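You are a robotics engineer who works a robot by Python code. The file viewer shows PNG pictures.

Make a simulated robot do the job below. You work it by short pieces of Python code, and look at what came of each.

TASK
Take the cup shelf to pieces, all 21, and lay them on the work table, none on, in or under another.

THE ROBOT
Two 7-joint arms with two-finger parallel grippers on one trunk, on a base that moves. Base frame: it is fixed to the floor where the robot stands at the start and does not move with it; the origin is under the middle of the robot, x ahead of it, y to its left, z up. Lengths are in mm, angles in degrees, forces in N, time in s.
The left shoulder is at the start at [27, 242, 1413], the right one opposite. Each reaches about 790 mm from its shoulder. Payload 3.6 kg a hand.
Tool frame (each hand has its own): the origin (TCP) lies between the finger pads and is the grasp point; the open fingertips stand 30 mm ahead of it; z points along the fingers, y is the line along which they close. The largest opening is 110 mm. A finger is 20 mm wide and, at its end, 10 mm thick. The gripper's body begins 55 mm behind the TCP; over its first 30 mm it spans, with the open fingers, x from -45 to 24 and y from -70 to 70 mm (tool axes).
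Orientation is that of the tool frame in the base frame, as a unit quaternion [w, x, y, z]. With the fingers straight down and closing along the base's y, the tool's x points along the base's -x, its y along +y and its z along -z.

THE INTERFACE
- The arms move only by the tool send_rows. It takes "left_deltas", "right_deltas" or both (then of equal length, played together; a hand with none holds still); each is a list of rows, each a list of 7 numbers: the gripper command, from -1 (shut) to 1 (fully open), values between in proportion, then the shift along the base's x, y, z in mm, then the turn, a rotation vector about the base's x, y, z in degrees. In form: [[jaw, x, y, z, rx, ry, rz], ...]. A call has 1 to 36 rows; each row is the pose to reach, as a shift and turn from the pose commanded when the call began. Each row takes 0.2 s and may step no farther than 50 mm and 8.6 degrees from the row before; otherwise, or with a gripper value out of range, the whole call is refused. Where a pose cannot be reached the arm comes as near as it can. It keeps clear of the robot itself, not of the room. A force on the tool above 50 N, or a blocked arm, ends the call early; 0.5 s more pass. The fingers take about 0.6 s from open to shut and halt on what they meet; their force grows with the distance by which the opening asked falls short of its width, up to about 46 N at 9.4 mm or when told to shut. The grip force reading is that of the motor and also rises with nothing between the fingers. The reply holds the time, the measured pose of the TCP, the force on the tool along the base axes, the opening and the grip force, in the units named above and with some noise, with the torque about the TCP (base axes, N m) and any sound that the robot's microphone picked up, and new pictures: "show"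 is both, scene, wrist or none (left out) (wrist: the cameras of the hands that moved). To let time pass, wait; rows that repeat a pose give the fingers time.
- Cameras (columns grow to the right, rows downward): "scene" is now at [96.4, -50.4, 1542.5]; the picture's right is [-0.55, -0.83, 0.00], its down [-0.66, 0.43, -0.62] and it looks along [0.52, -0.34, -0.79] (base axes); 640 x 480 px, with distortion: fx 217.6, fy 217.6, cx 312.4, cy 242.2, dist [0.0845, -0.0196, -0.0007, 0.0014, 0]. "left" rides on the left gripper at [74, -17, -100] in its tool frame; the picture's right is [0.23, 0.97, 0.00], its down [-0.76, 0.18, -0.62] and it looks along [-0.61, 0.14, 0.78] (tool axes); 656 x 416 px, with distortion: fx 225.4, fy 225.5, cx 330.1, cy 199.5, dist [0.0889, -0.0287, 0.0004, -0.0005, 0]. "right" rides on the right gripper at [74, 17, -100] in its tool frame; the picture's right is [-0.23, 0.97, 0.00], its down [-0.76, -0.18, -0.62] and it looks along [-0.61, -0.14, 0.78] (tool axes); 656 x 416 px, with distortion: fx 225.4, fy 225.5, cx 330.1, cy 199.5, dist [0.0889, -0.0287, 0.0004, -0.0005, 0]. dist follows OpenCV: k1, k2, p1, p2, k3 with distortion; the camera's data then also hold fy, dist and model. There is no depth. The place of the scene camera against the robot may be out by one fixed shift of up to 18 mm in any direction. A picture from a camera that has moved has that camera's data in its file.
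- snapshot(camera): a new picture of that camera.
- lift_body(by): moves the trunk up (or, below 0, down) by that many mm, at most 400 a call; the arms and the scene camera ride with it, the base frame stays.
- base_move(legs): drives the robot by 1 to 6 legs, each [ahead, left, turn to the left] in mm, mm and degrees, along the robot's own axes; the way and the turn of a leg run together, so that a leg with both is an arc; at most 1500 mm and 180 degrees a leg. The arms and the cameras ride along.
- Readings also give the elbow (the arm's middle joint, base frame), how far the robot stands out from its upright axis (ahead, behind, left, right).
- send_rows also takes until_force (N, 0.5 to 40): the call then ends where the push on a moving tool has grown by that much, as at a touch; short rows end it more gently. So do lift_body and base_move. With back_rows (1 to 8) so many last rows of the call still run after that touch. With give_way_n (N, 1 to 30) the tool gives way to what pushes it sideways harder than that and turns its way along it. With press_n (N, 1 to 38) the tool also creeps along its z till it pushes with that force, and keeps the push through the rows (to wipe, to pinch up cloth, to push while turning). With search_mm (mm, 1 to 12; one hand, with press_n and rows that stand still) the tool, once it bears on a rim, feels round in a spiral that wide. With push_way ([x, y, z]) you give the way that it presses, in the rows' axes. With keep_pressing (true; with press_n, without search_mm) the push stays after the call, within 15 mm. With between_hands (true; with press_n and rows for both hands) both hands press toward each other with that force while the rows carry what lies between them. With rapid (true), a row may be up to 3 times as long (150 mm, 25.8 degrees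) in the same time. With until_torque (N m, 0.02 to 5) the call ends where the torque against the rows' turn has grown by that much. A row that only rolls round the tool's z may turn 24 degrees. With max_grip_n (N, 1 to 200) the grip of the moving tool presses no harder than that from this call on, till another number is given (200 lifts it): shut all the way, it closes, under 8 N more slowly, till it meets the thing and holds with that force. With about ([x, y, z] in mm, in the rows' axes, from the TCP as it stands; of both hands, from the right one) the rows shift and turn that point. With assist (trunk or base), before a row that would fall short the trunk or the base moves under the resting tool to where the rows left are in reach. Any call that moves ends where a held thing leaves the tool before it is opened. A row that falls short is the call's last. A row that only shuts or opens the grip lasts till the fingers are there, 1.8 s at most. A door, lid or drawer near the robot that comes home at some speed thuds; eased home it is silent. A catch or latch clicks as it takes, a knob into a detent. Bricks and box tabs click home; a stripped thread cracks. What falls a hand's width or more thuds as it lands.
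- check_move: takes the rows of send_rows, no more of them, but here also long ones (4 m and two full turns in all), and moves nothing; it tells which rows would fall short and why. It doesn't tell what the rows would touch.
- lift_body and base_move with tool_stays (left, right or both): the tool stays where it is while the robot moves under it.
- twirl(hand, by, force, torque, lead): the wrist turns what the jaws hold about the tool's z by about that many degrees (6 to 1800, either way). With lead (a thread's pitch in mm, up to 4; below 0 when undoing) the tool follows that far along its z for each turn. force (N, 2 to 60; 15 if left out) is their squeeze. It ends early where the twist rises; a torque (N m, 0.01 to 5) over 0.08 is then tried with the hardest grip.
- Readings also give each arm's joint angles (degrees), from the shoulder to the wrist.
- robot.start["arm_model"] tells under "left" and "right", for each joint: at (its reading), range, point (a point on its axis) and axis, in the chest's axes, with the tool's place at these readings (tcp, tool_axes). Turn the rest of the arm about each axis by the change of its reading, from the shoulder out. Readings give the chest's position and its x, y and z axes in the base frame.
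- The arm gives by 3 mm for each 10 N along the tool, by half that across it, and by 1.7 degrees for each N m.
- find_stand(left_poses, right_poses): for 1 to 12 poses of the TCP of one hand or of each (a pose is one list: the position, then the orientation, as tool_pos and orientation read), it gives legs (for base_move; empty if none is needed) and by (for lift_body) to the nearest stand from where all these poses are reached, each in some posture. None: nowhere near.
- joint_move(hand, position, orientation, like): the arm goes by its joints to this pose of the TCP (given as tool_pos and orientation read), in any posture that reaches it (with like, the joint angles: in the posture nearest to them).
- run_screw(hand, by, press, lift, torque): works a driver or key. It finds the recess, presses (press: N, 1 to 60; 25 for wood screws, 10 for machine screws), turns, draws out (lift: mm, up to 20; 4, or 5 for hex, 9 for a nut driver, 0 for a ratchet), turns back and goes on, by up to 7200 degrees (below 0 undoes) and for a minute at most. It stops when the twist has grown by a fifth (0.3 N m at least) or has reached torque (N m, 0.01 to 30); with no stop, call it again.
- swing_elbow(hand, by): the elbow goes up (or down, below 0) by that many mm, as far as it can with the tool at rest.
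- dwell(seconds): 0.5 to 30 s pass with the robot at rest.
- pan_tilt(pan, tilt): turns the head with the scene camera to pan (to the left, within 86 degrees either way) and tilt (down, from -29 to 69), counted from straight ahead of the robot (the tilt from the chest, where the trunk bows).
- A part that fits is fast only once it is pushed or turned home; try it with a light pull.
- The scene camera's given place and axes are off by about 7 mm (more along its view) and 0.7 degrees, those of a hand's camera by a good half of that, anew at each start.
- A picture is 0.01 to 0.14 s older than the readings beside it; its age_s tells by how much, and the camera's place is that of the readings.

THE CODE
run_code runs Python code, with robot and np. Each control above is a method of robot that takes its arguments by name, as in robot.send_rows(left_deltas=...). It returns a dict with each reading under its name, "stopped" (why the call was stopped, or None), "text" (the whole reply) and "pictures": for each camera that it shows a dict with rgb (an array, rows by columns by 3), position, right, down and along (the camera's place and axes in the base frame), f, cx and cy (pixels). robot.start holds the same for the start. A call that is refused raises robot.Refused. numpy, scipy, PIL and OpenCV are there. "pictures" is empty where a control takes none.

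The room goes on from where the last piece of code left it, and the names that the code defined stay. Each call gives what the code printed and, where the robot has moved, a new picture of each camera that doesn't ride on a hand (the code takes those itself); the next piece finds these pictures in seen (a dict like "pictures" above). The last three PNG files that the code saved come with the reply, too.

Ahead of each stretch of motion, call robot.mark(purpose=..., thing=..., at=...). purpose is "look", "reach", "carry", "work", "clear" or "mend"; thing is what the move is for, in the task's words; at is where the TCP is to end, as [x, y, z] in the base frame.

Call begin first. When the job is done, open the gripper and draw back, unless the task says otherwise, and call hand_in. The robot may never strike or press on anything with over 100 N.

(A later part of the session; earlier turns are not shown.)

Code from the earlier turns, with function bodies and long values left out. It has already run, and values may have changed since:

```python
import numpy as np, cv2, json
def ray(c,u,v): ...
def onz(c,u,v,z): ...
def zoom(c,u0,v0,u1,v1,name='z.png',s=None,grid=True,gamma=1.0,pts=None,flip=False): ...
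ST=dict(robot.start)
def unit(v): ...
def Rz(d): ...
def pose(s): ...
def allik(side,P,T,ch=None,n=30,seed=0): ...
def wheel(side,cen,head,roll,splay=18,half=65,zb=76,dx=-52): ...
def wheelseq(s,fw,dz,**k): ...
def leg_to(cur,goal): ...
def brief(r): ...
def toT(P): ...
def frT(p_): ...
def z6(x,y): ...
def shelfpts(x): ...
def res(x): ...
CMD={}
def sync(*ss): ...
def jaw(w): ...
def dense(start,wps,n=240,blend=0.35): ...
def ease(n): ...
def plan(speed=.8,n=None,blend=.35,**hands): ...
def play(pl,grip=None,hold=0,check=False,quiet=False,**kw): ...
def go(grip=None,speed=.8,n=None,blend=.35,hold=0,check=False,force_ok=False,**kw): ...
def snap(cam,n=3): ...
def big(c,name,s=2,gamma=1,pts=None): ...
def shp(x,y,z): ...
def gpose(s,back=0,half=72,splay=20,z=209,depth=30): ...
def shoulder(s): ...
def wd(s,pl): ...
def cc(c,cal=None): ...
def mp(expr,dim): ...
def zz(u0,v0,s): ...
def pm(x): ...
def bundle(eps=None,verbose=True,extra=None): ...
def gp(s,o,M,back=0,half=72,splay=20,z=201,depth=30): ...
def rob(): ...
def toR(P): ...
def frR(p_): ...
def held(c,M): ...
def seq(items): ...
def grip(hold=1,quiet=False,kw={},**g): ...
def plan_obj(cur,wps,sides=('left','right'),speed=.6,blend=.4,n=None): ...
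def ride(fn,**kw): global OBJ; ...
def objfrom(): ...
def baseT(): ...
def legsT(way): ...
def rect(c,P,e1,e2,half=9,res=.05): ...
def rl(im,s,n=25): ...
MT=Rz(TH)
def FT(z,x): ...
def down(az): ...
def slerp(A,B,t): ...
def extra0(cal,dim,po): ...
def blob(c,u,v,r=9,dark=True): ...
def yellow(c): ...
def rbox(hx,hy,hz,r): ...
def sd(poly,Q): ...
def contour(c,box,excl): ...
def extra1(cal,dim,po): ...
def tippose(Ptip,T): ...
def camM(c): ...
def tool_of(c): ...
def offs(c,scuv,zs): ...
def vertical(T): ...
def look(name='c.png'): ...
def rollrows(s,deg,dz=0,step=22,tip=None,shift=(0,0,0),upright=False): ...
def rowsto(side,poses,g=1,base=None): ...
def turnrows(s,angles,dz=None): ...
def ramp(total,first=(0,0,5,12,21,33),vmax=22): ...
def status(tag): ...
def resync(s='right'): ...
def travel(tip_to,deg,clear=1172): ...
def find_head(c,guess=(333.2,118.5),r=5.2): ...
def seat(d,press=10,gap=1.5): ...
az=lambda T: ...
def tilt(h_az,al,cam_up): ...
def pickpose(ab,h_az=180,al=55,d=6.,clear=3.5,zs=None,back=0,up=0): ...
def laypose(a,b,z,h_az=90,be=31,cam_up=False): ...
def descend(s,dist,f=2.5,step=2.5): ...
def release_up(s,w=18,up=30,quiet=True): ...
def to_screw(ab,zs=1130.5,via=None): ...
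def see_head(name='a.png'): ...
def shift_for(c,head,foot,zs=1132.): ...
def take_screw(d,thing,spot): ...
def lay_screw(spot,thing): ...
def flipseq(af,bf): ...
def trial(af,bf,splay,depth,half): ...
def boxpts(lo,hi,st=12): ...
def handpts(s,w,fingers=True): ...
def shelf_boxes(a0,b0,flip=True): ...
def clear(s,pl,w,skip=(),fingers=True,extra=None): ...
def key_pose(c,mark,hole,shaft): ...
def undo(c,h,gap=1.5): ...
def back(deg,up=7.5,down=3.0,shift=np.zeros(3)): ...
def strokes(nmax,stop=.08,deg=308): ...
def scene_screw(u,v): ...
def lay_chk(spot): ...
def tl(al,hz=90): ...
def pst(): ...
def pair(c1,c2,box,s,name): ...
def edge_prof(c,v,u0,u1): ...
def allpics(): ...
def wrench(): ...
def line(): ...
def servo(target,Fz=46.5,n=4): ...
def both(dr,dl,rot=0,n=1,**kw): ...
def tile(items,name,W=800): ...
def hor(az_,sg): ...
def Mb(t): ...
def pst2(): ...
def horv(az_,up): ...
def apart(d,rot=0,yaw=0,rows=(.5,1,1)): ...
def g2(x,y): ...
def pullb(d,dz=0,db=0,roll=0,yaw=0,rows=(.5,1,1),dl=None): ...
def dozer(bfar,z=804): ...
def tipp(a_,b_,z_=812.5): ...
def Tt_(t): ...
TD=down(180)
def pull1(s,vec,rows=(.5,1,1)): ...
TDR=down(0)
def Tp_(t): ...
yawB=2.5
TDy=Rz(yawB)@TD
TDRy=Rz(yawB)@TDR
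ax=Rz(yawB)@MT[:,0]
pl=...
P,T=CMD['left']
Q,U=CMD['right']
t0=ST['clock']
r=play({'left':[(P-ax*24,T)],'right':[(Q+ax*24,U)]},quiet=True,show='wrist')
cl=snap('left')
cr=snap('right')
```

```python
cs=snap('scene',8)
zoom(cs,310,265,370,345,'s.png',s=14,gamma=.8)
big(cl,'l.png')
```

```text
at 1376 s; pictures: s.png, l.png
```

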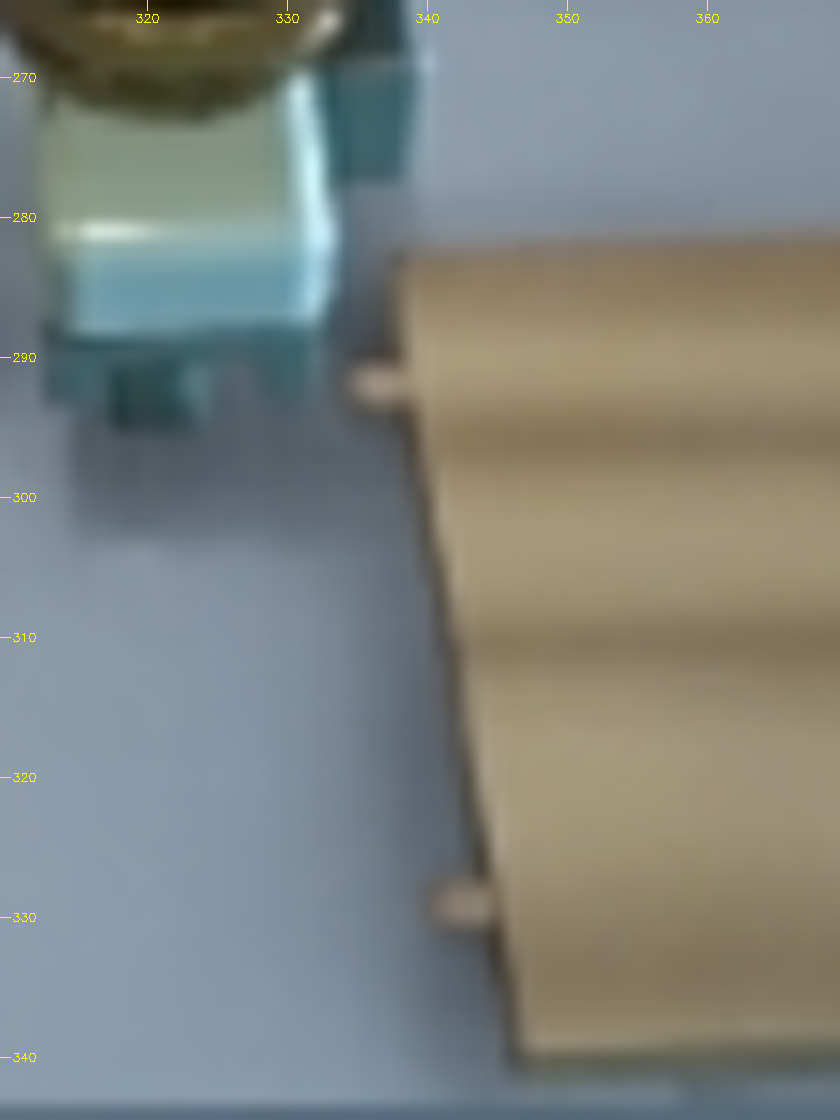

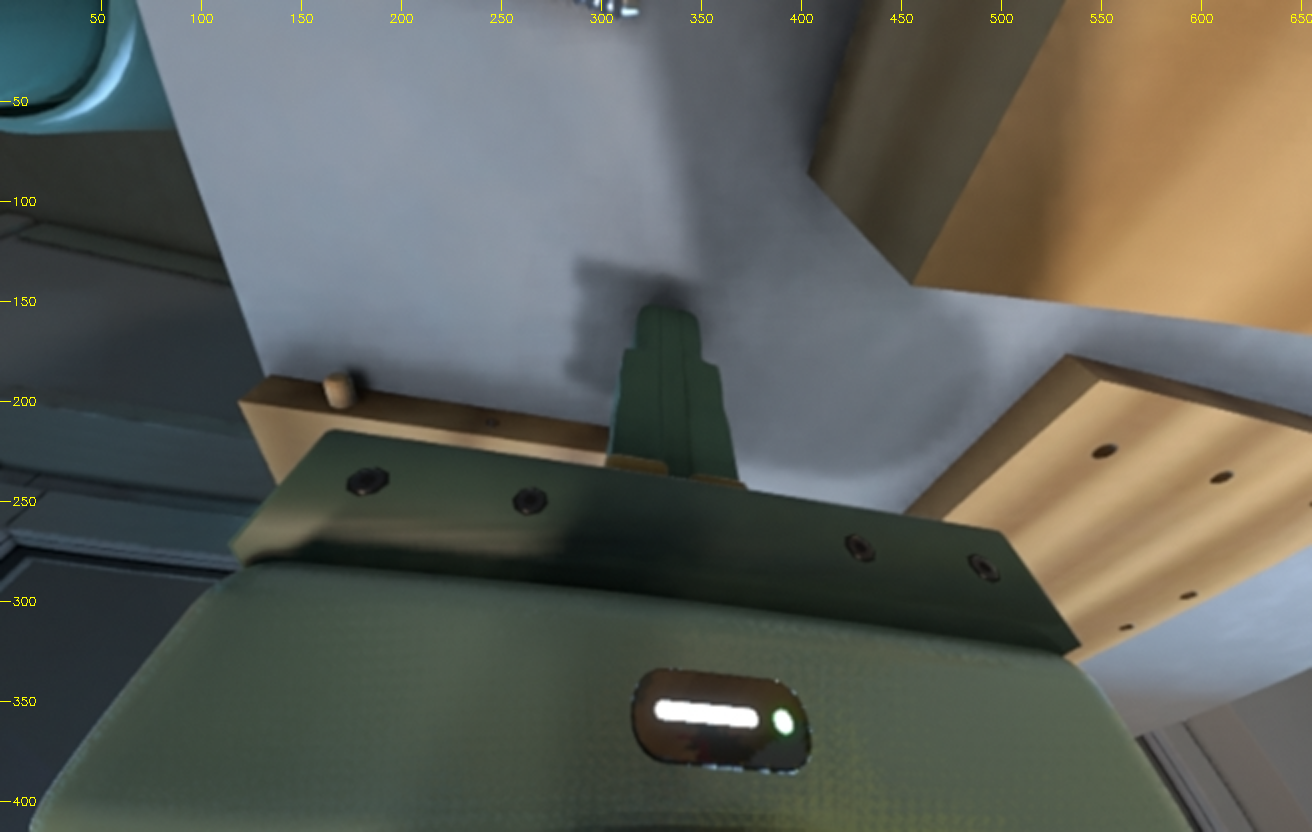

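```python
L=cc(cl)
e1=toT(onz(L,*g2(239,400),817));e2=toT(onz(L,302,226.3,817));print(e1.round(1),e2.round(1),toT(onz(L,*g2(338,378),809)).round(1))
Rr=cc(cr);print(toT(onz(Rr,334+2.9,196.7+2.4,817)).round(1),toT(onz(Rr,399+2.9,185.5+2.4,817)).round(1))
robot.mark(purpose='mend',thing='dowel',at=frT([727,141,834]).tolist())
P,T=CMD['left'];Q,U=CMD['right']
Pl=frT([723.5,141.3,834.2]);Qr=Q-ax*2.5+[0,0,.5]
pl={'left':[(P+(Pl-P)*t,TDy) for t in(0,.15,.5,.85,1,1)],'right':[(Q+(Qr-Q)*t,TDRy) for t in(0,0,.3,.7,1,1)]}
print(play(pl,check=True))
r=play(pl,grip={'left':[jaw(18)],'right':[jaw(18)]},quiet=True);print(r['stopped']);pst2()
cl=snap('left');cr=snap('right');zoom(cl,280,130,390,230,'l.png',s=7,gamma=.7);zoom(cr,280,130,390,230,'r.png',s=7,gamma=.7)
```

```text
[741.1  10.8 817. ] [735.2 130.3 817. ] [730.6  36.9 809. ]
[1034.8  156.2  817. ] [1036.   113.5  817. ]
every row is in reach
None
L [726.6 142.5 833.2] cmd [723.5 141.3 834.2] dR [ 0.1  0.  -0.3] F [-0.1 -0.   0.7] M [-0.01 -0.01  0.01] w 17.8
R [1050.2  153.5  835.5] cmd [1048.2  155.2  834. ] dR [ 0.2  0.4 -0.2] F [-0.9 -0.  -0.4] M [-0.02 -0.01  0.04] w 18.0
at 1378 s; pictures: scene, l.png, r.png
```

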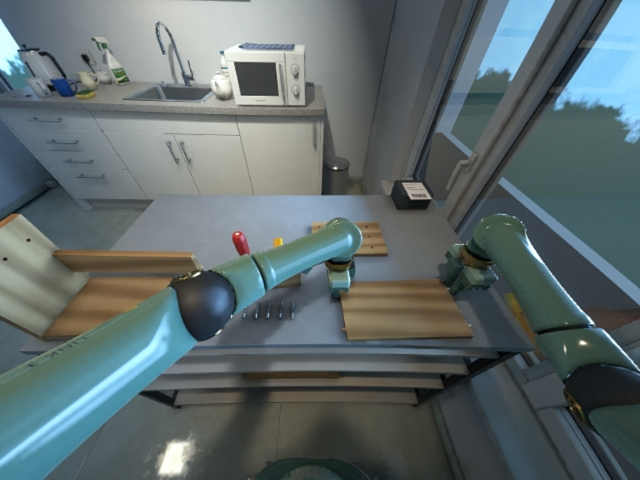

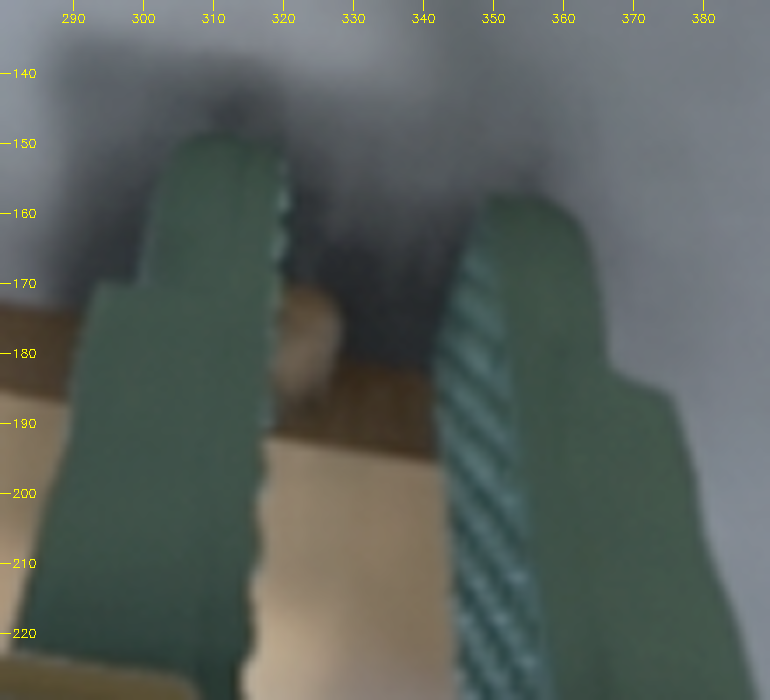

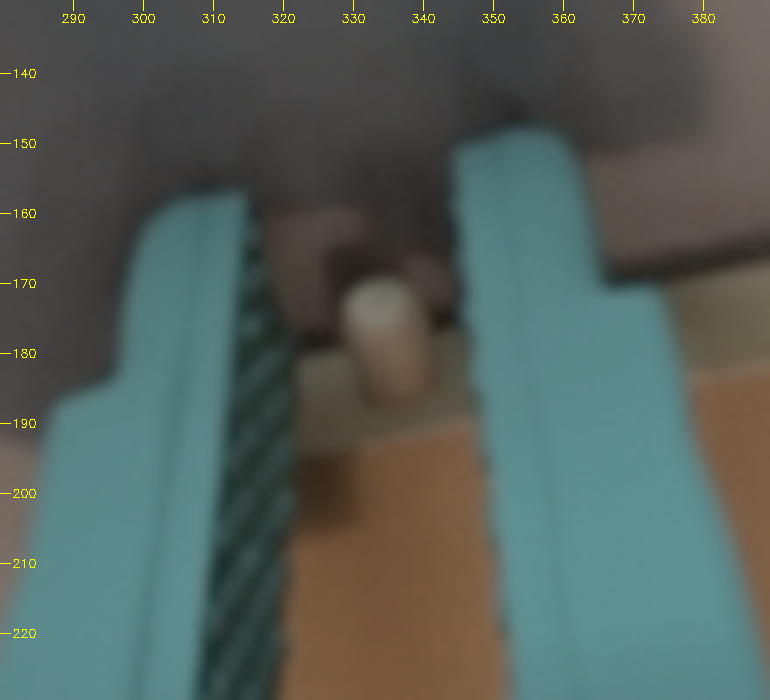

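```python
yawB=2.7;ax=Rz(yawB)@MT[:,0]
P,T=CMD['left'];Q,U=CMD['right']
pl={'right':[(Q+(np.array([0,0,-.8])-MT[:,1]*1.)*min(1,t)-ax*2.*t,U) for t in(1,1.6,2.2)],
    'left':[(P+ax*2.5*t+(-MT[:,1]*4.8)*min(1,t),T) for t in(1,1.6,2.2)]}
r=play(pl,quiet=True,until_force=2.5);print(r['stopped']);pst2()
r=grip(left=-1,right=-1,quiet=True);print(r['stopped'],ST['left_grasp_force'],ST['right_grasp_force']);pst2()
cl=snap('left');cr=snap('right');zoom(cl,280,130,390,230,'l.png',s=7,gamma=.7);zoom(cr,280,130,390,230,'r.png',s=7,gamma=.7)
```

```text
stopped in row 3 (right hand): the force on the tool changed by as much as was asked; the commanded pose now lies on the row's line, as far along as the tool got
L [728.2 137.6 833.9] cmd [728.2 137.6 833.9] dR [0. 0. 0.] F [-0.3  0.6 -0.5] M [-0.02  0.03  0.  ] w 17.8
R [1046.1  153.5  833.5] cmd [1046.1  153.5  833.5] dR [0. 0. 0.] F [-0.4  0.1 -0.8] M [0.03 0.01 0.01] w 18.0
None 45.8 45.4
L [728.2 137.9 833.5] cmd [728.2 137.6 833.9] dR [-0.1 -0.   0.5] F [ 1. -0. -1.] M [0.02 0.09 0.11] w 6.1
R [1045.7  153.6  833.9] cmd [1046.1  153.5  833.5] dR [ 0.  -0.   0.2] F [ 0.3 -0.1  0. ] M [-0.03 -0.02  0.02] w 6.0
at 1381 s; pictures: scene, l.png, r.png
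```

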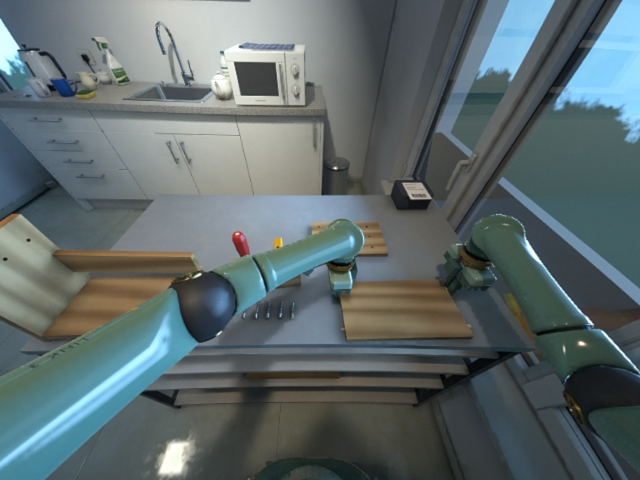

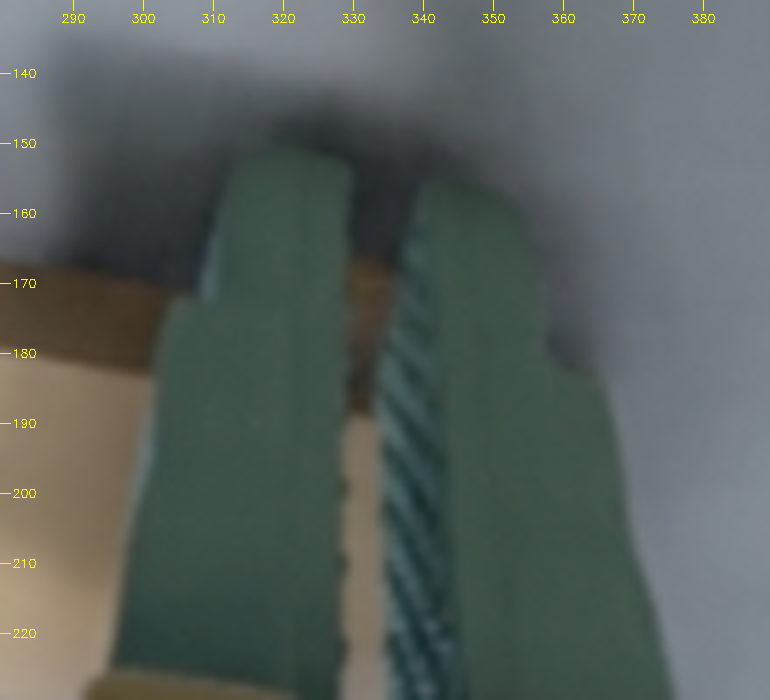

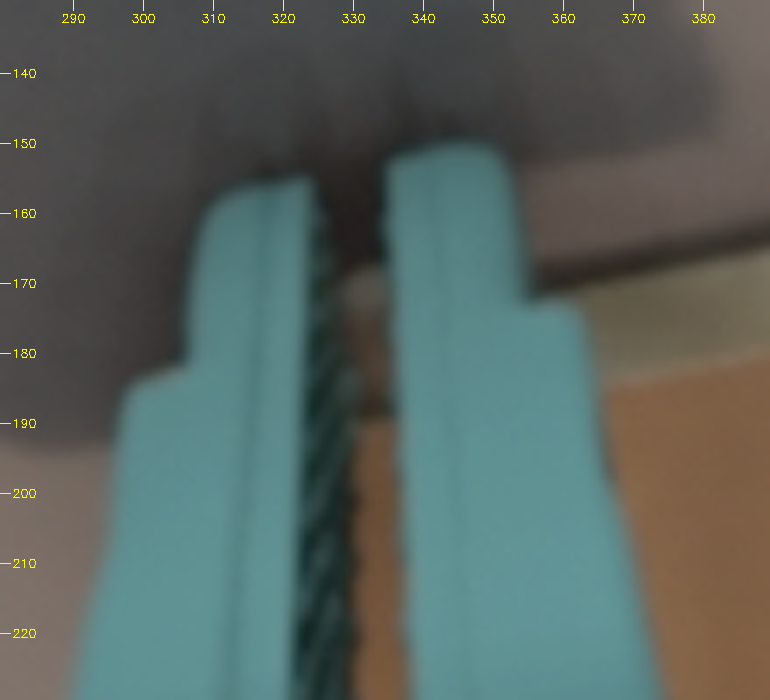

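```python
robot.mark(purpose='work',thing='dowel',at=frT([696,136,834]).tolist())
P,T=CMD['left'];Q,U=CMD['right']
ax=unit(pose('right')[0]-pose('left')[0]);ax[2]=0
t0=ST['clock']
r=play({'left':[(P-ax*32,T)],'right':[(Q+ax*32,U)]},quiet=True,show='wrist');print(t0,r['clock'],r['stopped']);pst2()
print([l for l in r['text'].split('\n') if 'sound' in l or 'heard' in l or 'stops' in l])
cl=snap('left');cr=snap('right');zoom(cl,270,130,400,250,'l.png',s=6,gamma=.7);zoom(cr,270,130,400,250,'r.png',s=6,gamma=.7)
cs=snap('scene',6);zoom(cs,310,260,510,350,'s.png',s=6,gamma=.8)
```

```text
1381.3 1382.2 stopped in row 1 (right hand): the held thing left the tool; the commanded pose is now the measured one
L [699.2 136.1 835.7] cmd [699.2 136.1 835.7] dR [0. 0. 0.] F [ 0.1 -0.5 -2.3] M [0.04 0.03 0.  ] w 6.1
R [1076.8  155.1  836. ] cmd [1076.8  155.1  836. ] dR [0. 0. 0.] F [-0.3 -0.6 -0.2] M [-0.    0.01  0.  ] w 0.3
['stops so far: 4, the hardest at 78 N']
at 1382 s; pictures: scene, l.png, r.png, s.png
```

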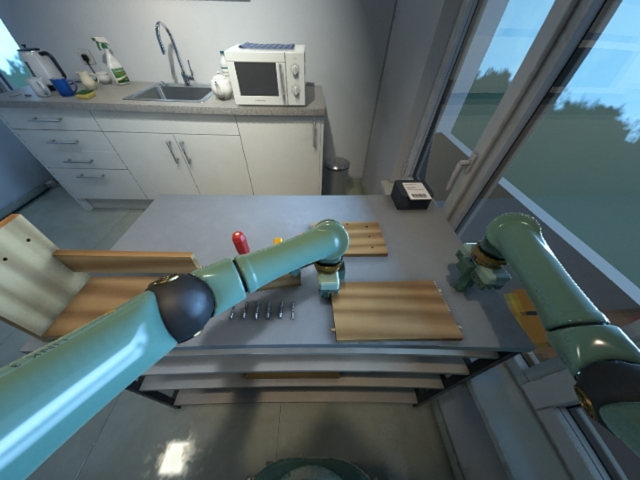

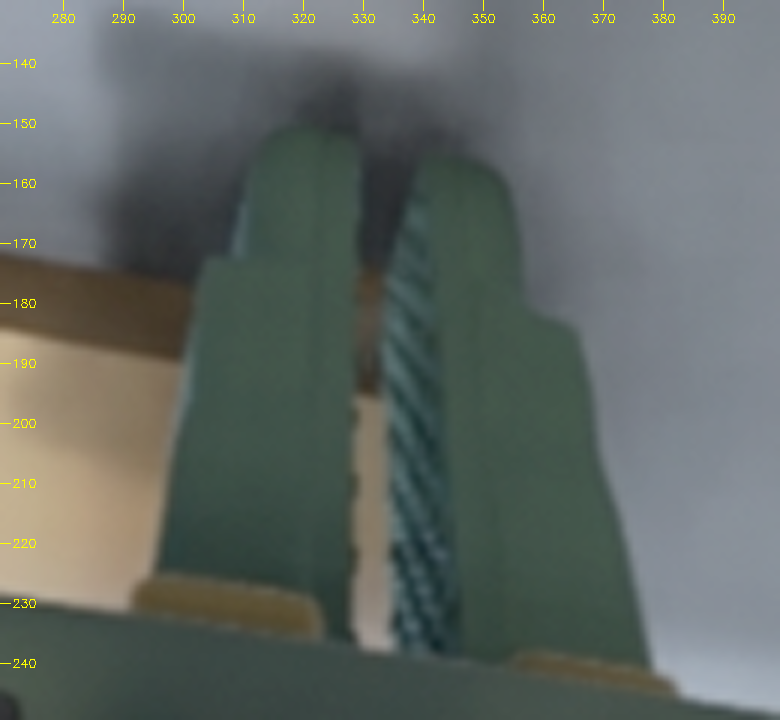

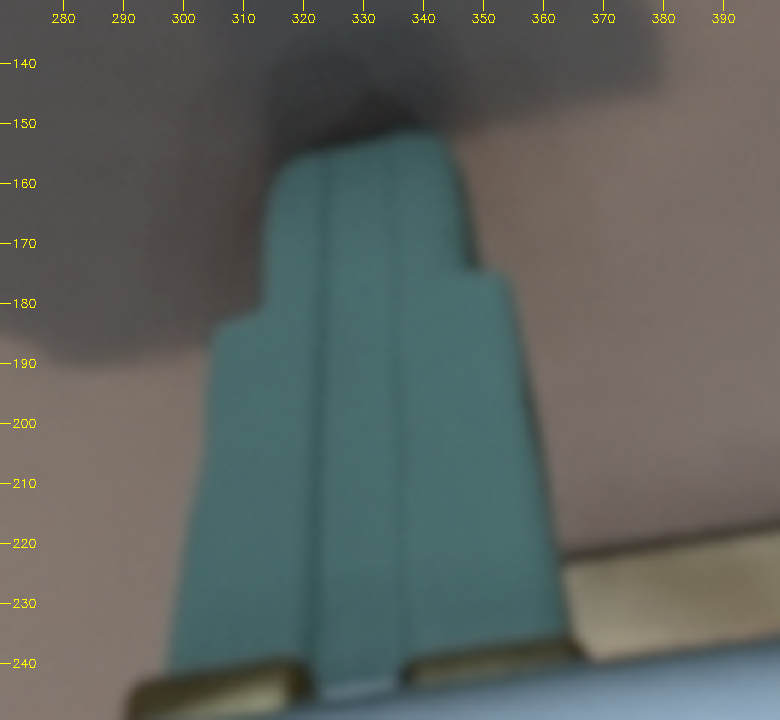

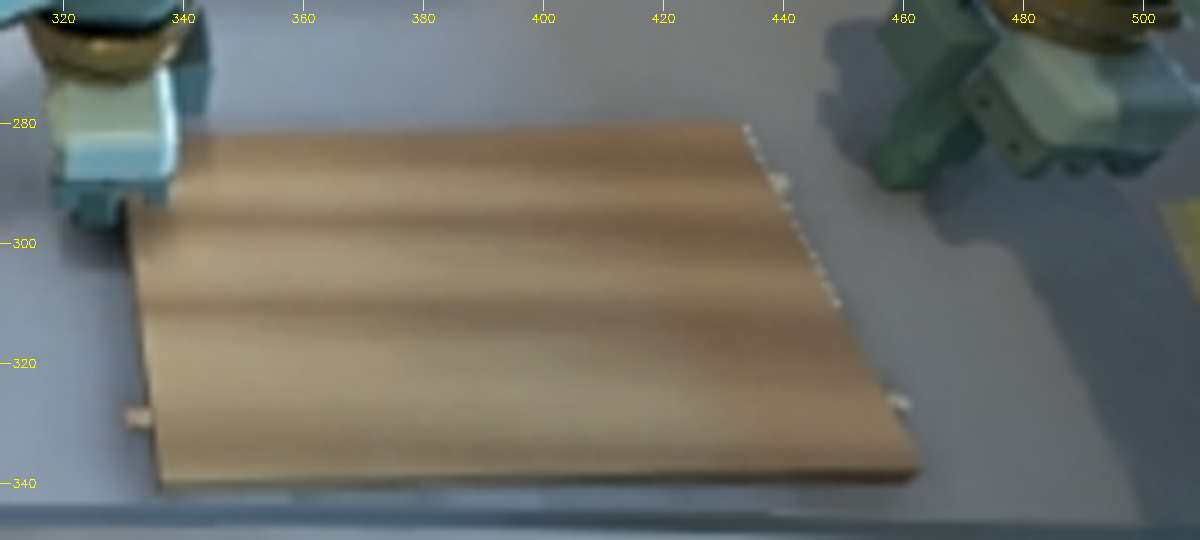

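```python
Rr=cc(cr);L=cc(cl)
big(cr,'r0.png')
print(toT(onz(L,331,195.5,817)).round(1),toT(onz(L,271,184.3,817)).round(1))
S=cc(cs);z_=zz(310,260,6)
for nm,(x,y) in[('FL',(162,482)),('FR',(919,468)),('BR',(745,124))]: print(nm,toT(onz(S,*z_(x,y),817)).round(1))
print(toT(onz(Rr,370+2.9,241+2.4,817)).round(1),toT(onz(Rr,399+2.9,235+2.4,817)).round(1))
```

```text
[712.9 141.8 817. ] [714.2 101.4 817. ]
FL [714.9  -0.2 817. ]
FR [1011.    12.8  817. ]
BR [1008.3  172.7  817. ]
[1007.4  136.2  817. ] [1010.7  113.5  817. ]
at 1382 s; pictures: r0.png
```

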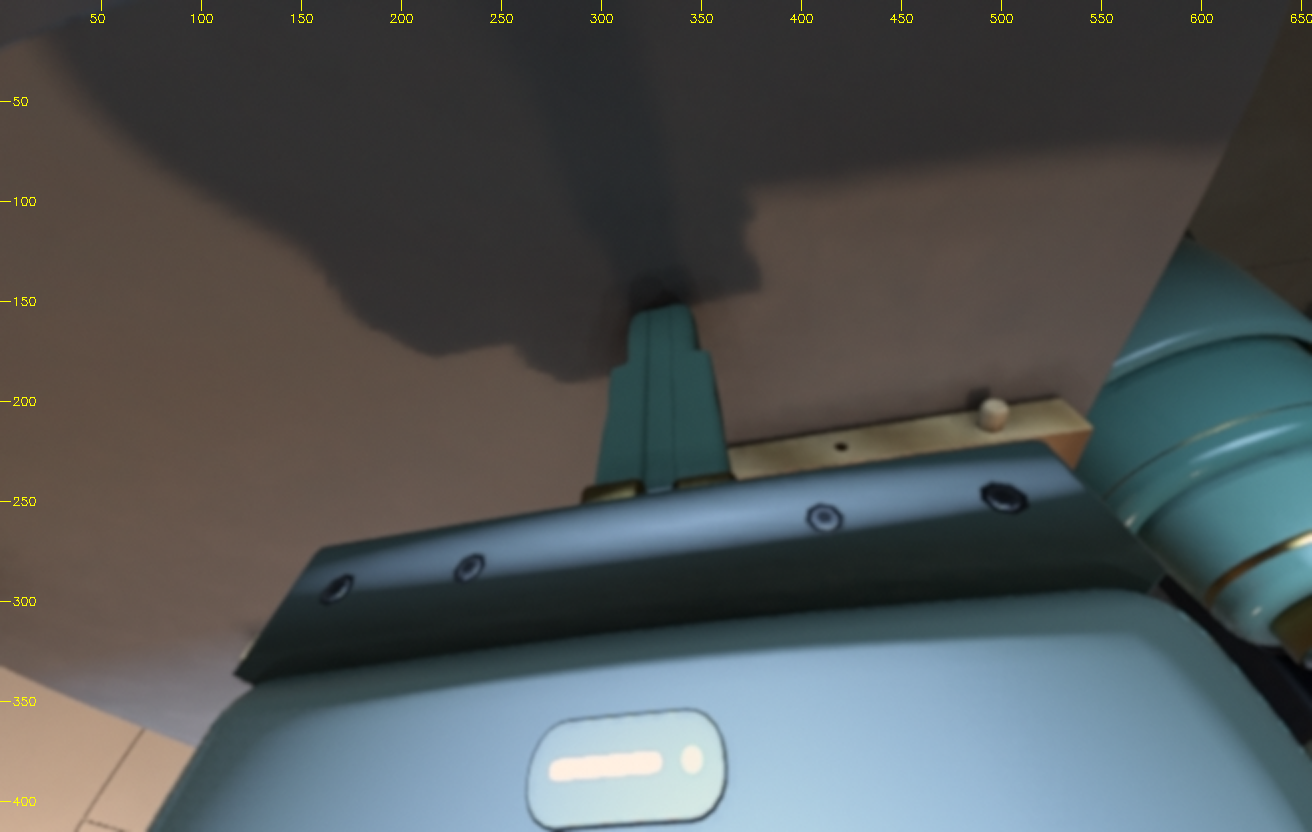

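```python
h=toT(onz(Rr,420+2.9,223+2.4,809));d=toT(onz(Rr,496.5+2.9,207+2.4,809));print(h.round(1),d.round(1))
yawB=2.6;ax=Rz(yawB)@MT[:,0];TDy=Rz(yawB)@TD;TDRy=Rz(yawB)@TDR
robot.mark(purpose='mend',thing='dowel',at=frT([1023,151,834]).tolist())
P,T=CMD['left'];Q,U=CMD['right']
Pl=frT([701.5,136.2,834.2]);Qr=frT([1027,151,834.5])
pl={'left':[(P+(Pl-P)*t,TDy) for t in(0,0,.3,.7,1,1)],'right':[(Q+(Qr-Q)*t,TDRy) for t in(.05,.25,.6,.88,1,1)]}
r=play(pl,grip={'left':[jaw(18)],'right':[jaw(20)]},quiet=True);print(r['stopped']);pst2()
cl=snap('left',5);cr=snap('right',5);zoom(cl,280,130,390,230,'l.png',s=7,gamma=.7);zoom(cr,280,130,390,230,'r.png',s=7,gamma=.7)
```

```text
[1012.6   95.5  809. ] [1020.3   43.4  809. ]
None
L [701.3 137.1 832. ] cmd [701.5 136.2 834.2] dR [ 0.3 -0.5 -0.2] F [-0.8  0.3  0.5] M [0.03 0.02 0.02] w 18.0
R [1027.2  150.7  834.3] cmd [1027.   151.   834.5] dR [-0.2  0.1 -0.2] F [ 0.7 -0.2  0.5] M [-0.02 -0.01 -0.01] w 20.0
at 1384 s; pictures: scene, l.png, r.png
```

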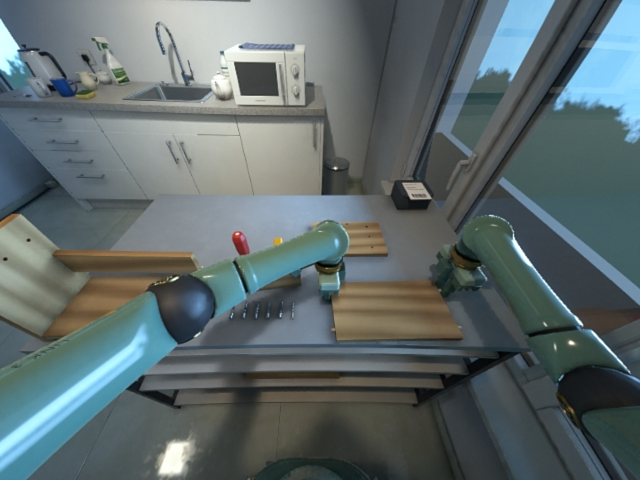

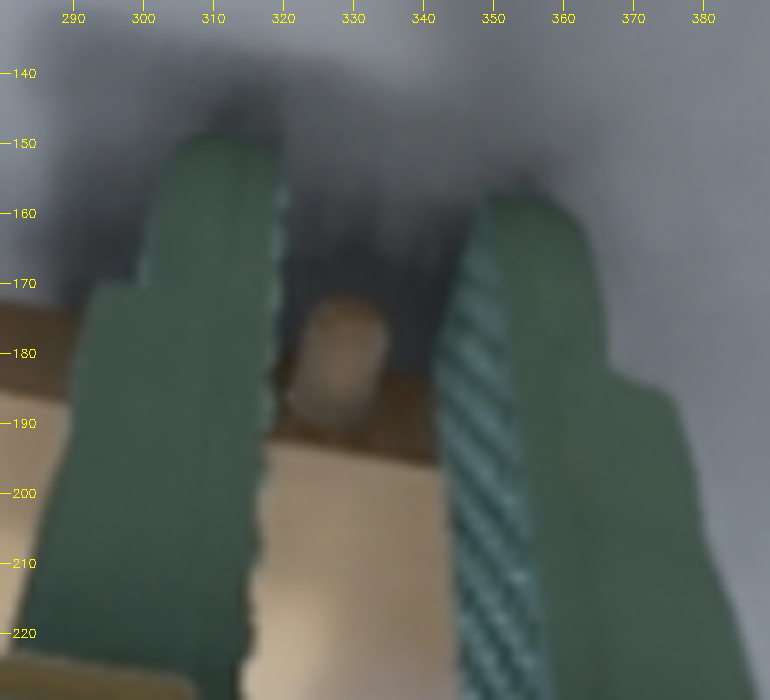

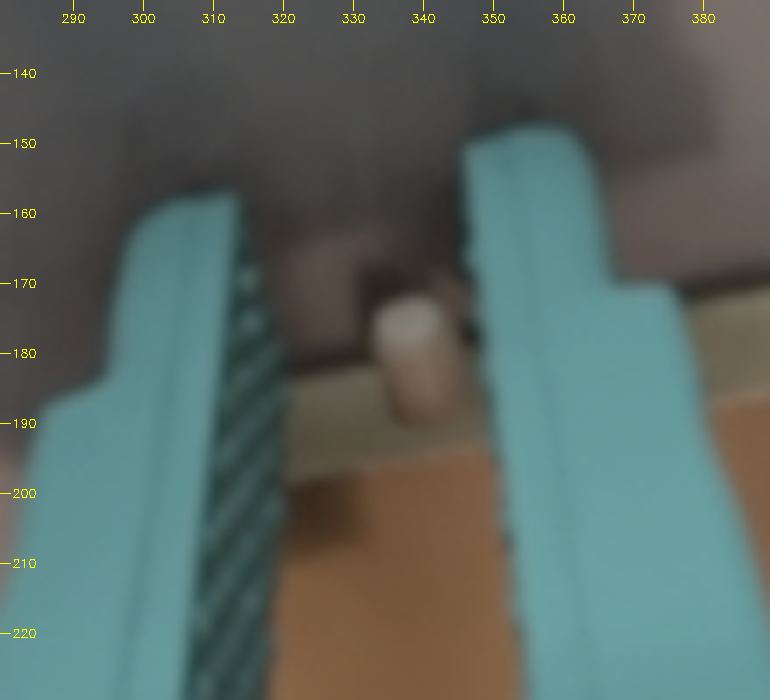

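```python
def stubfit(c,tipuv,edges,du=0,dv=0,zt=817.):
    """tipuv: topmost silhouette pixel of the stub; edges: two pixels on the end face's top edge"""
    C=cc(c);e=[onz(C,u+du,v+dv,zt) for u,v in edges];t=unit(e[1]-e[0]);n=np.cross(t,[0,0,1.])
    if n@(np.array(C['position'])-e[0])<0:n=-n
    out=[]
    for u,v in tipuv:
        o,d=ray(C,u+du,v+dv);el=np.arctan2(-d[2],-(d@n))
        p=onz(C,u+du,v+dv,zt-8-3.)   # lower rim of a chamfered tip
        out.append(round(float((p-e[0])@n),1))
    return out
zoom(cl,140,125,360,215,'z.png',s=6,gamma=.7)
g=cl['rgb'].astype(float);rb=g[...,0]-g[...,2]
print('back',[(v,int(rb[v,327:331].mean()),int(g[v,327:331].mean())) for v in range(166,200)])
print('front',[(v,int(rb[v,159:164].mean()),int(g[v,159:164].mean())) for v in range(140,175)])
```

```text
back [(166, -3, 21), (167, -3, 22), (168, -3, 21), (169, -3, 22), (170, -2, 22), (171, 1, 22), (172, 8, 25), (173, 15, 31), (174, 21, 34), (175, 25, 39), (176, 27, 45), (177, 27, 48), (178, 26, 50), (179, 26, 52), (180, 26, 55), (181, 25, 57), (182, 24, 57), (183, 24, 57), (184, 23, 55), (185, 21, 51), (186, 19, 46), (187, 17, 41), (188, 15, 37), (189, 15, 34), (190, 15, 31), (191, 17, 27), (192, 20, 26), (193, 24, 29), (194, 28, 48), (195, 33, 74), (196, 37, 87), (197, 38, 89), (198, 39, 90), (199, 39, 92)]
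front [(140, 8, 50), (141, 18, 47), (142, 27, 50), (143, 35, 61), (144, 42, 77), (145, 46, 85), (146, 48, 87), (147, 49, 91), (148, 50, 97), (149, 51, 97), (150, 50, 96), (151, 49, 94), (152, 48, 94), (153, 46, 93), (154, 45, 91), (155, 43, 88), (156, 41, 85), (157, 38, 80), (158, 35, 76), (159, 32, 73), (160, 29, 65), (161, 27, 45), (162, 26, 35), (163, 29, 38), (164, 36, 60), (165, 43, 100), (166, 49, 124), (167, 51, 128), (168, 51, 126), (169, 51, 126), (170, 51, 125), (171, 51, 126), (172, 51, 125), (173, 51, 125), (174, 51, 125)]
at 1384 s; pictures: z.png
```

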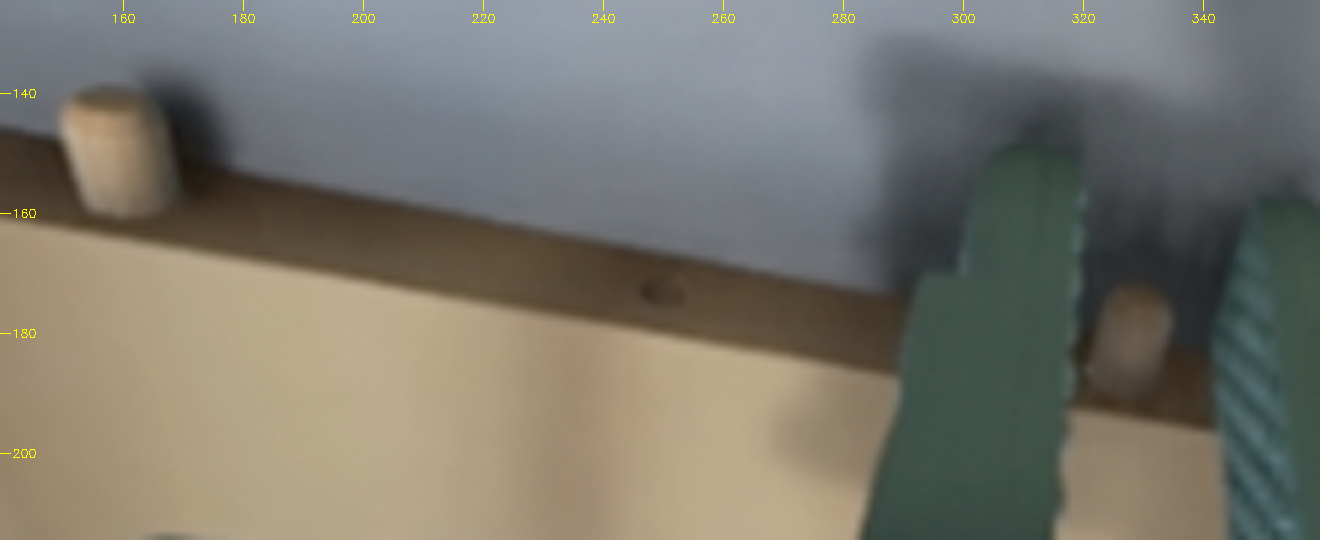

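```python
print('left  back,front',stubfit(cl,[(329.3,172.),(157.5,139.)],[(161.5,164.4),(328.5,194.3)],0,1.1))
zoom(cr,310,115,540,215,'z.png',s=6,gamma=.7)
```

```text
left  back,front [10.4, 9.6]
at 1384 s; pictures: z.png
```

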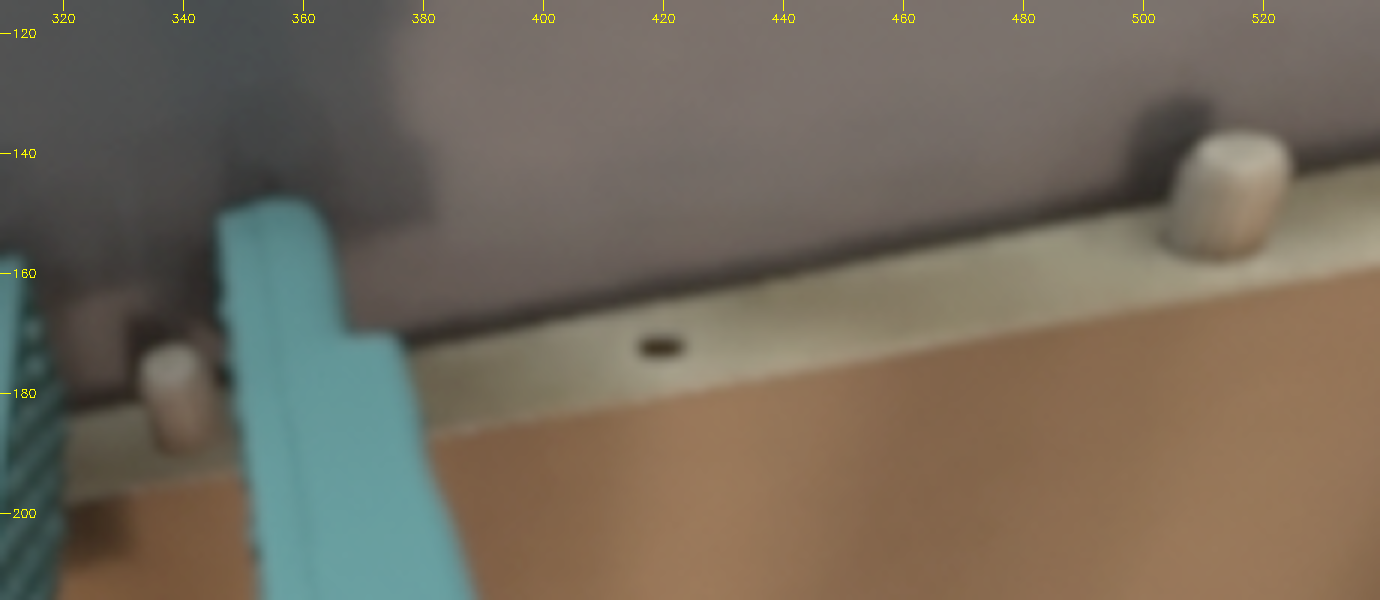

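```python
print('right back,front',stubfit(cr,[(338,171.7),(516,136.3)],[(340,195.3),(511,163.8)],2.9,2.4))
P,T=CMD['left'];Q,U=CMD['right']
pl={'right':[(Q+(np.array([0,0,-.5])-MT[:,1]*3.8)*min(1,t)-ax*3.*t,U) for t in(1,1.6,2.2)],
    'left':[(P+ax*2.3*t+(-MT[:,1]*1.8+[0,0,1.3])*min(1,t),T) for t in(1,1.6,2.2)]}
r=play(pl,quiet=True,until_force=2.5);print(r['stopped']);pst2()
r=grip(left=-1,right=-1,quiet=True);print(r['stopped'],ST['left_grasp_force'],ST['right_grasp_force']);pst2()
cl=snap('left');cr=snap('right');zoom(cl,280,130,390,230,'l.png',s=7,gamma=.7);zoom(cr,280,130,390,230,'r.png',s=7,gamma=.7)
```

```text
right back,front [11.5, 10.7]
stopped in row 3 (right hand): the force on the tool changed by as much as was asked; the commanded pose now lies on the row's line, as far along as the tool got
L [704.2 134.8 833.6] cmd [704.2 134.8 833.6] dR [0. 0. 0.] F [ 0.1 -0.4 -0.4] M [0.03 0.02 0.  ] w 18.0
R [1021.6  147.8  832.2] cmd [1021.6  147.8  832.2] dR [0. 0. 0.] F [0.6 0.3 0.8] M [ 0.05  0.01 -0.02] w 20.0
None 45.7 46.5
L [704.3 135.  832.8] cmd [704.2 134.8 833.6] dR [ 0.1  0.2 -0.1] F [-3.4 -0.2  0.2] M [-0.03 -0.01  0.01] w 6.2
R [1024.   147.2  834.2] cmd [1021.6  147.8  832.2] dR [ 0.2 -0.1  0. ] F [ 3.8 -1.8  5.1] M [-0.04 -0.02  0.01] w 6.0
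at 1386 s; pictures: scene, l.png, r.png
```

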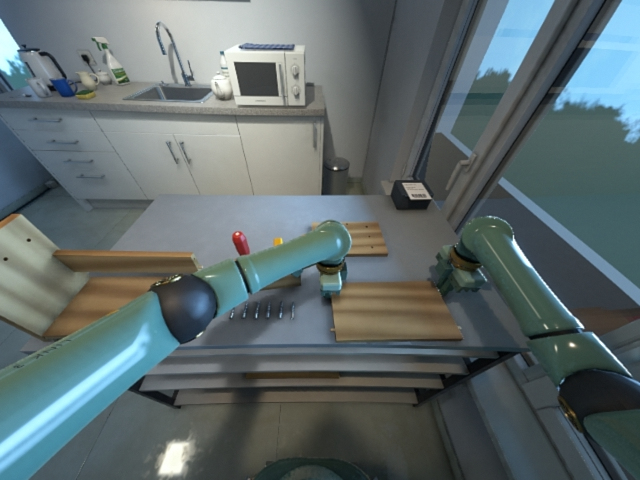

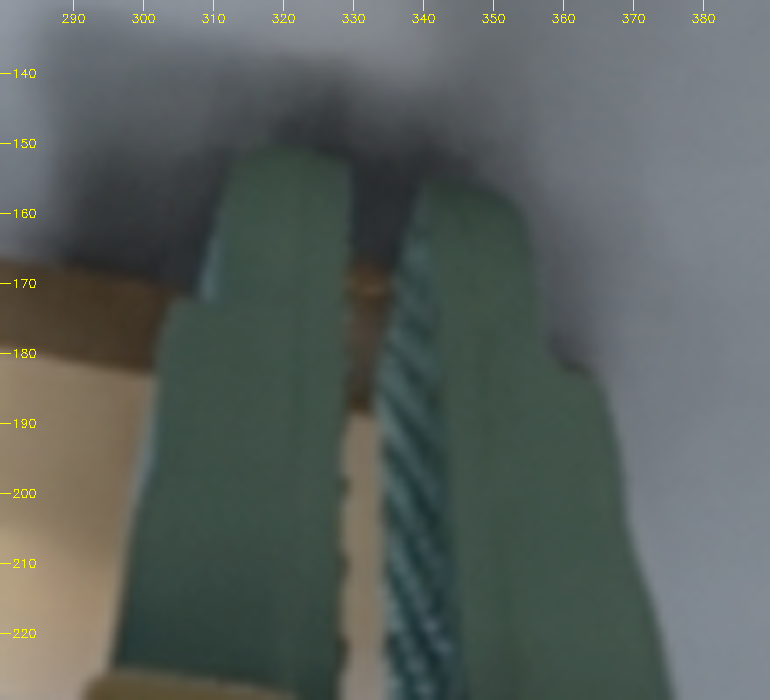

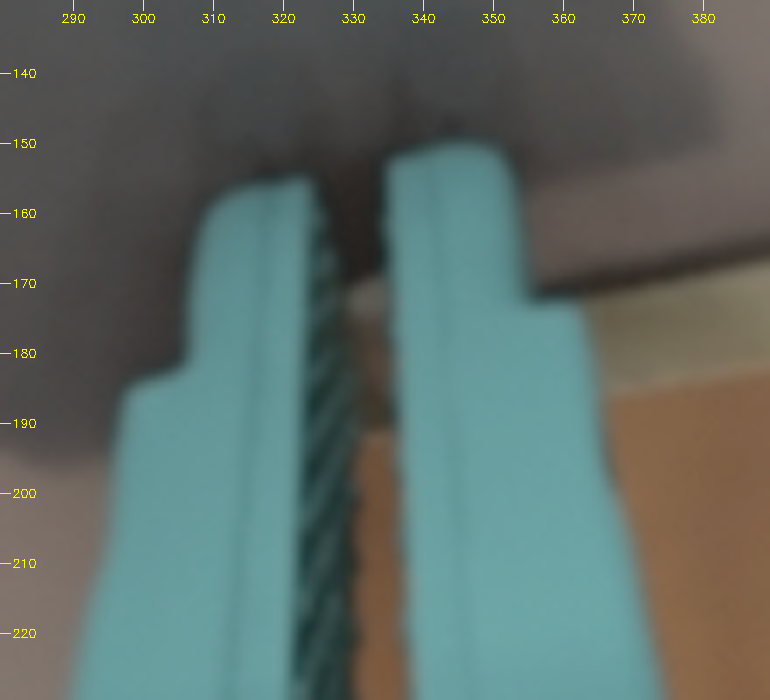

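```python
robot.mark(purpose='work',thing='dowel',at=frT([656,133,834]).tolist())
P,T=CMD['left'];Q,U=CMD['right']
ax=unit(pose('right')[0]-pose('left')[0]);ax[2]=0
pl={'left':[(P-ax*48,T)],'right':[(Q+ax*48+[0,0,1.5],U)]}
print(clear('left',pl['left'],8))
t0=ST['clock']
r=play(pl,quiet=True,show='wrist');print(t0,r['clock'],r['stopped']);pst2()
print([l for l in r['text'].split('\n') if 'sound' in l or 'heard' in l or 'stops' in l])
cl=snap('left');cr=snap('right');zoom(cl,270,130,400,250,'l.png',s=6,gamma=.7);zoom(cr,270,130,400,250,'r.png',s=6,gamma=.7)
cs=snap('scene',6);zoom(cs,290,260,510,350,'s.png',s=6,gamma=.8)
```

```text
{'table': (2, 0), 'block': (12, 0), 'key': (20, 0), 'screws': (31, 0)}
1386.4 1387.3 stopped in row 1 (right hand): the held thing left the tool; the commanded pose is now the measured one
L [658.8 132.5 834.5] cmd [658.8 132.5 834.5] dR [0. 0. 0.] F [-2.  -1.4  1.9] M [0.03 0.08 0.  ] w 6.2
R [1067.1  149.4  834.9] cmd [1067.1  149.4  834.9] dR [0. 0. 0.] F [-0.2  0.1 -0.2] M [ 0.05  0.   -0.01] w 0.0
['stops so far: 4, the hardest at 78 N']
at 1387 s; pictures: scene, l.png, r.png, s.png
```

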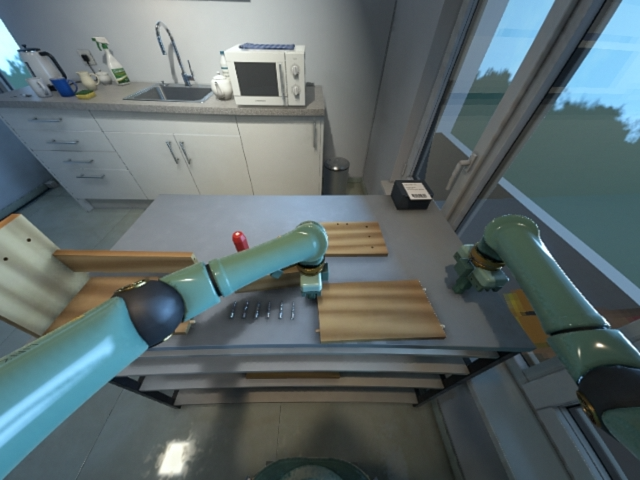

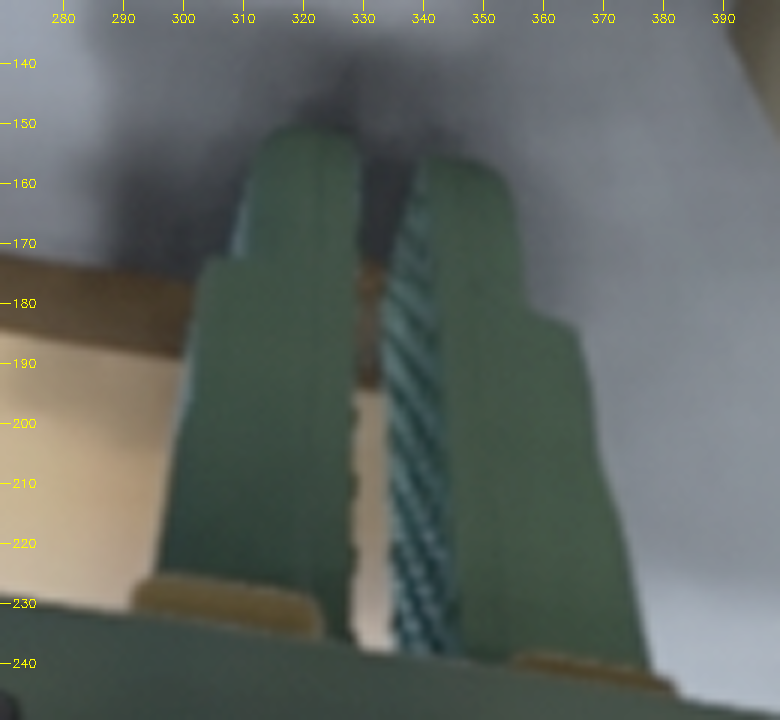

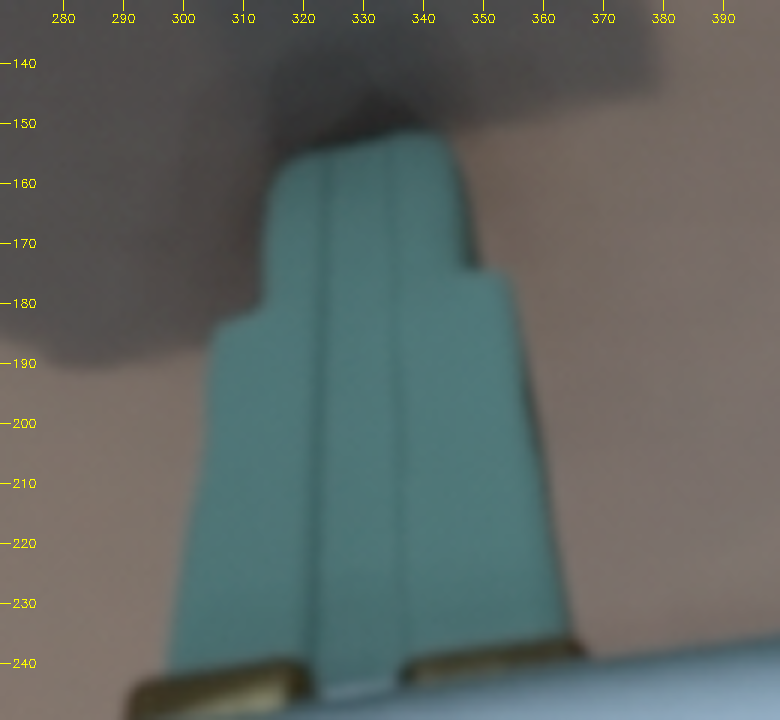

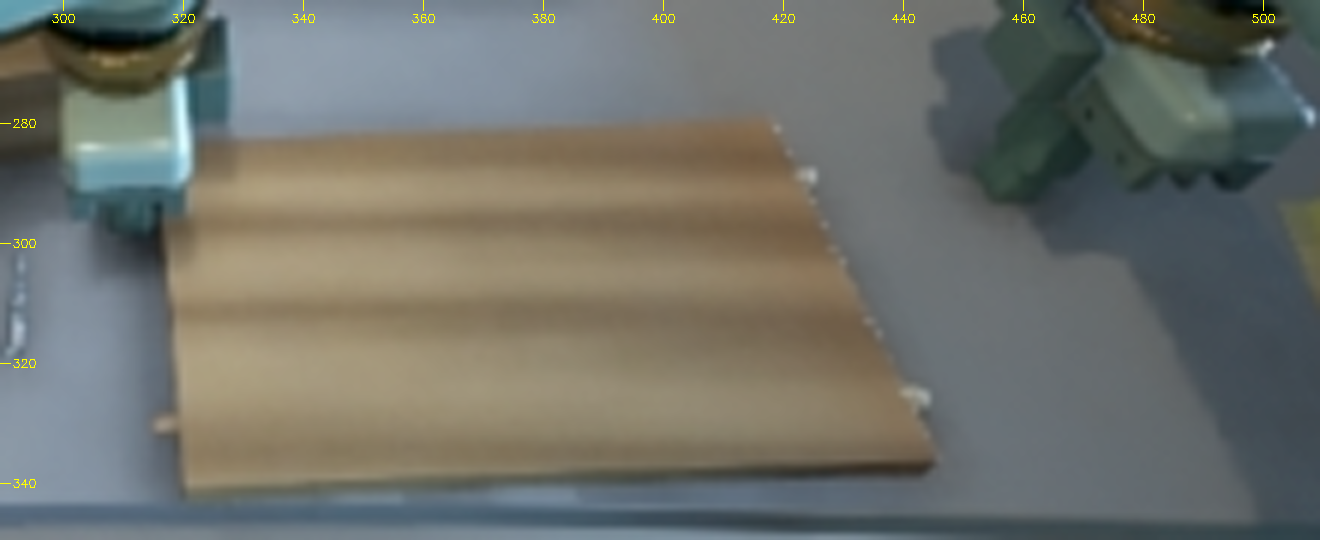

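```python
S=cc(cs);z_=zz(290,260,6)
c4=[toT(onz(S,*z_(x,y),817)) for x,y in[(185,490),(934,461),(773,118)]];print(np.round(c4,1),np.degrees(np.arctan2(*(c4[1]-c4[0])[1::-1])))
L=cc(cl);big(cl,'l.png');big(cr,'r.png')
```

```text
[[676.   -3.7 817. ]
 [972.   14.1 817. ]
 [966.2 175.3 817. ]] 3.435182542711178
at 1387 s; pictures: l.png, r.png
```

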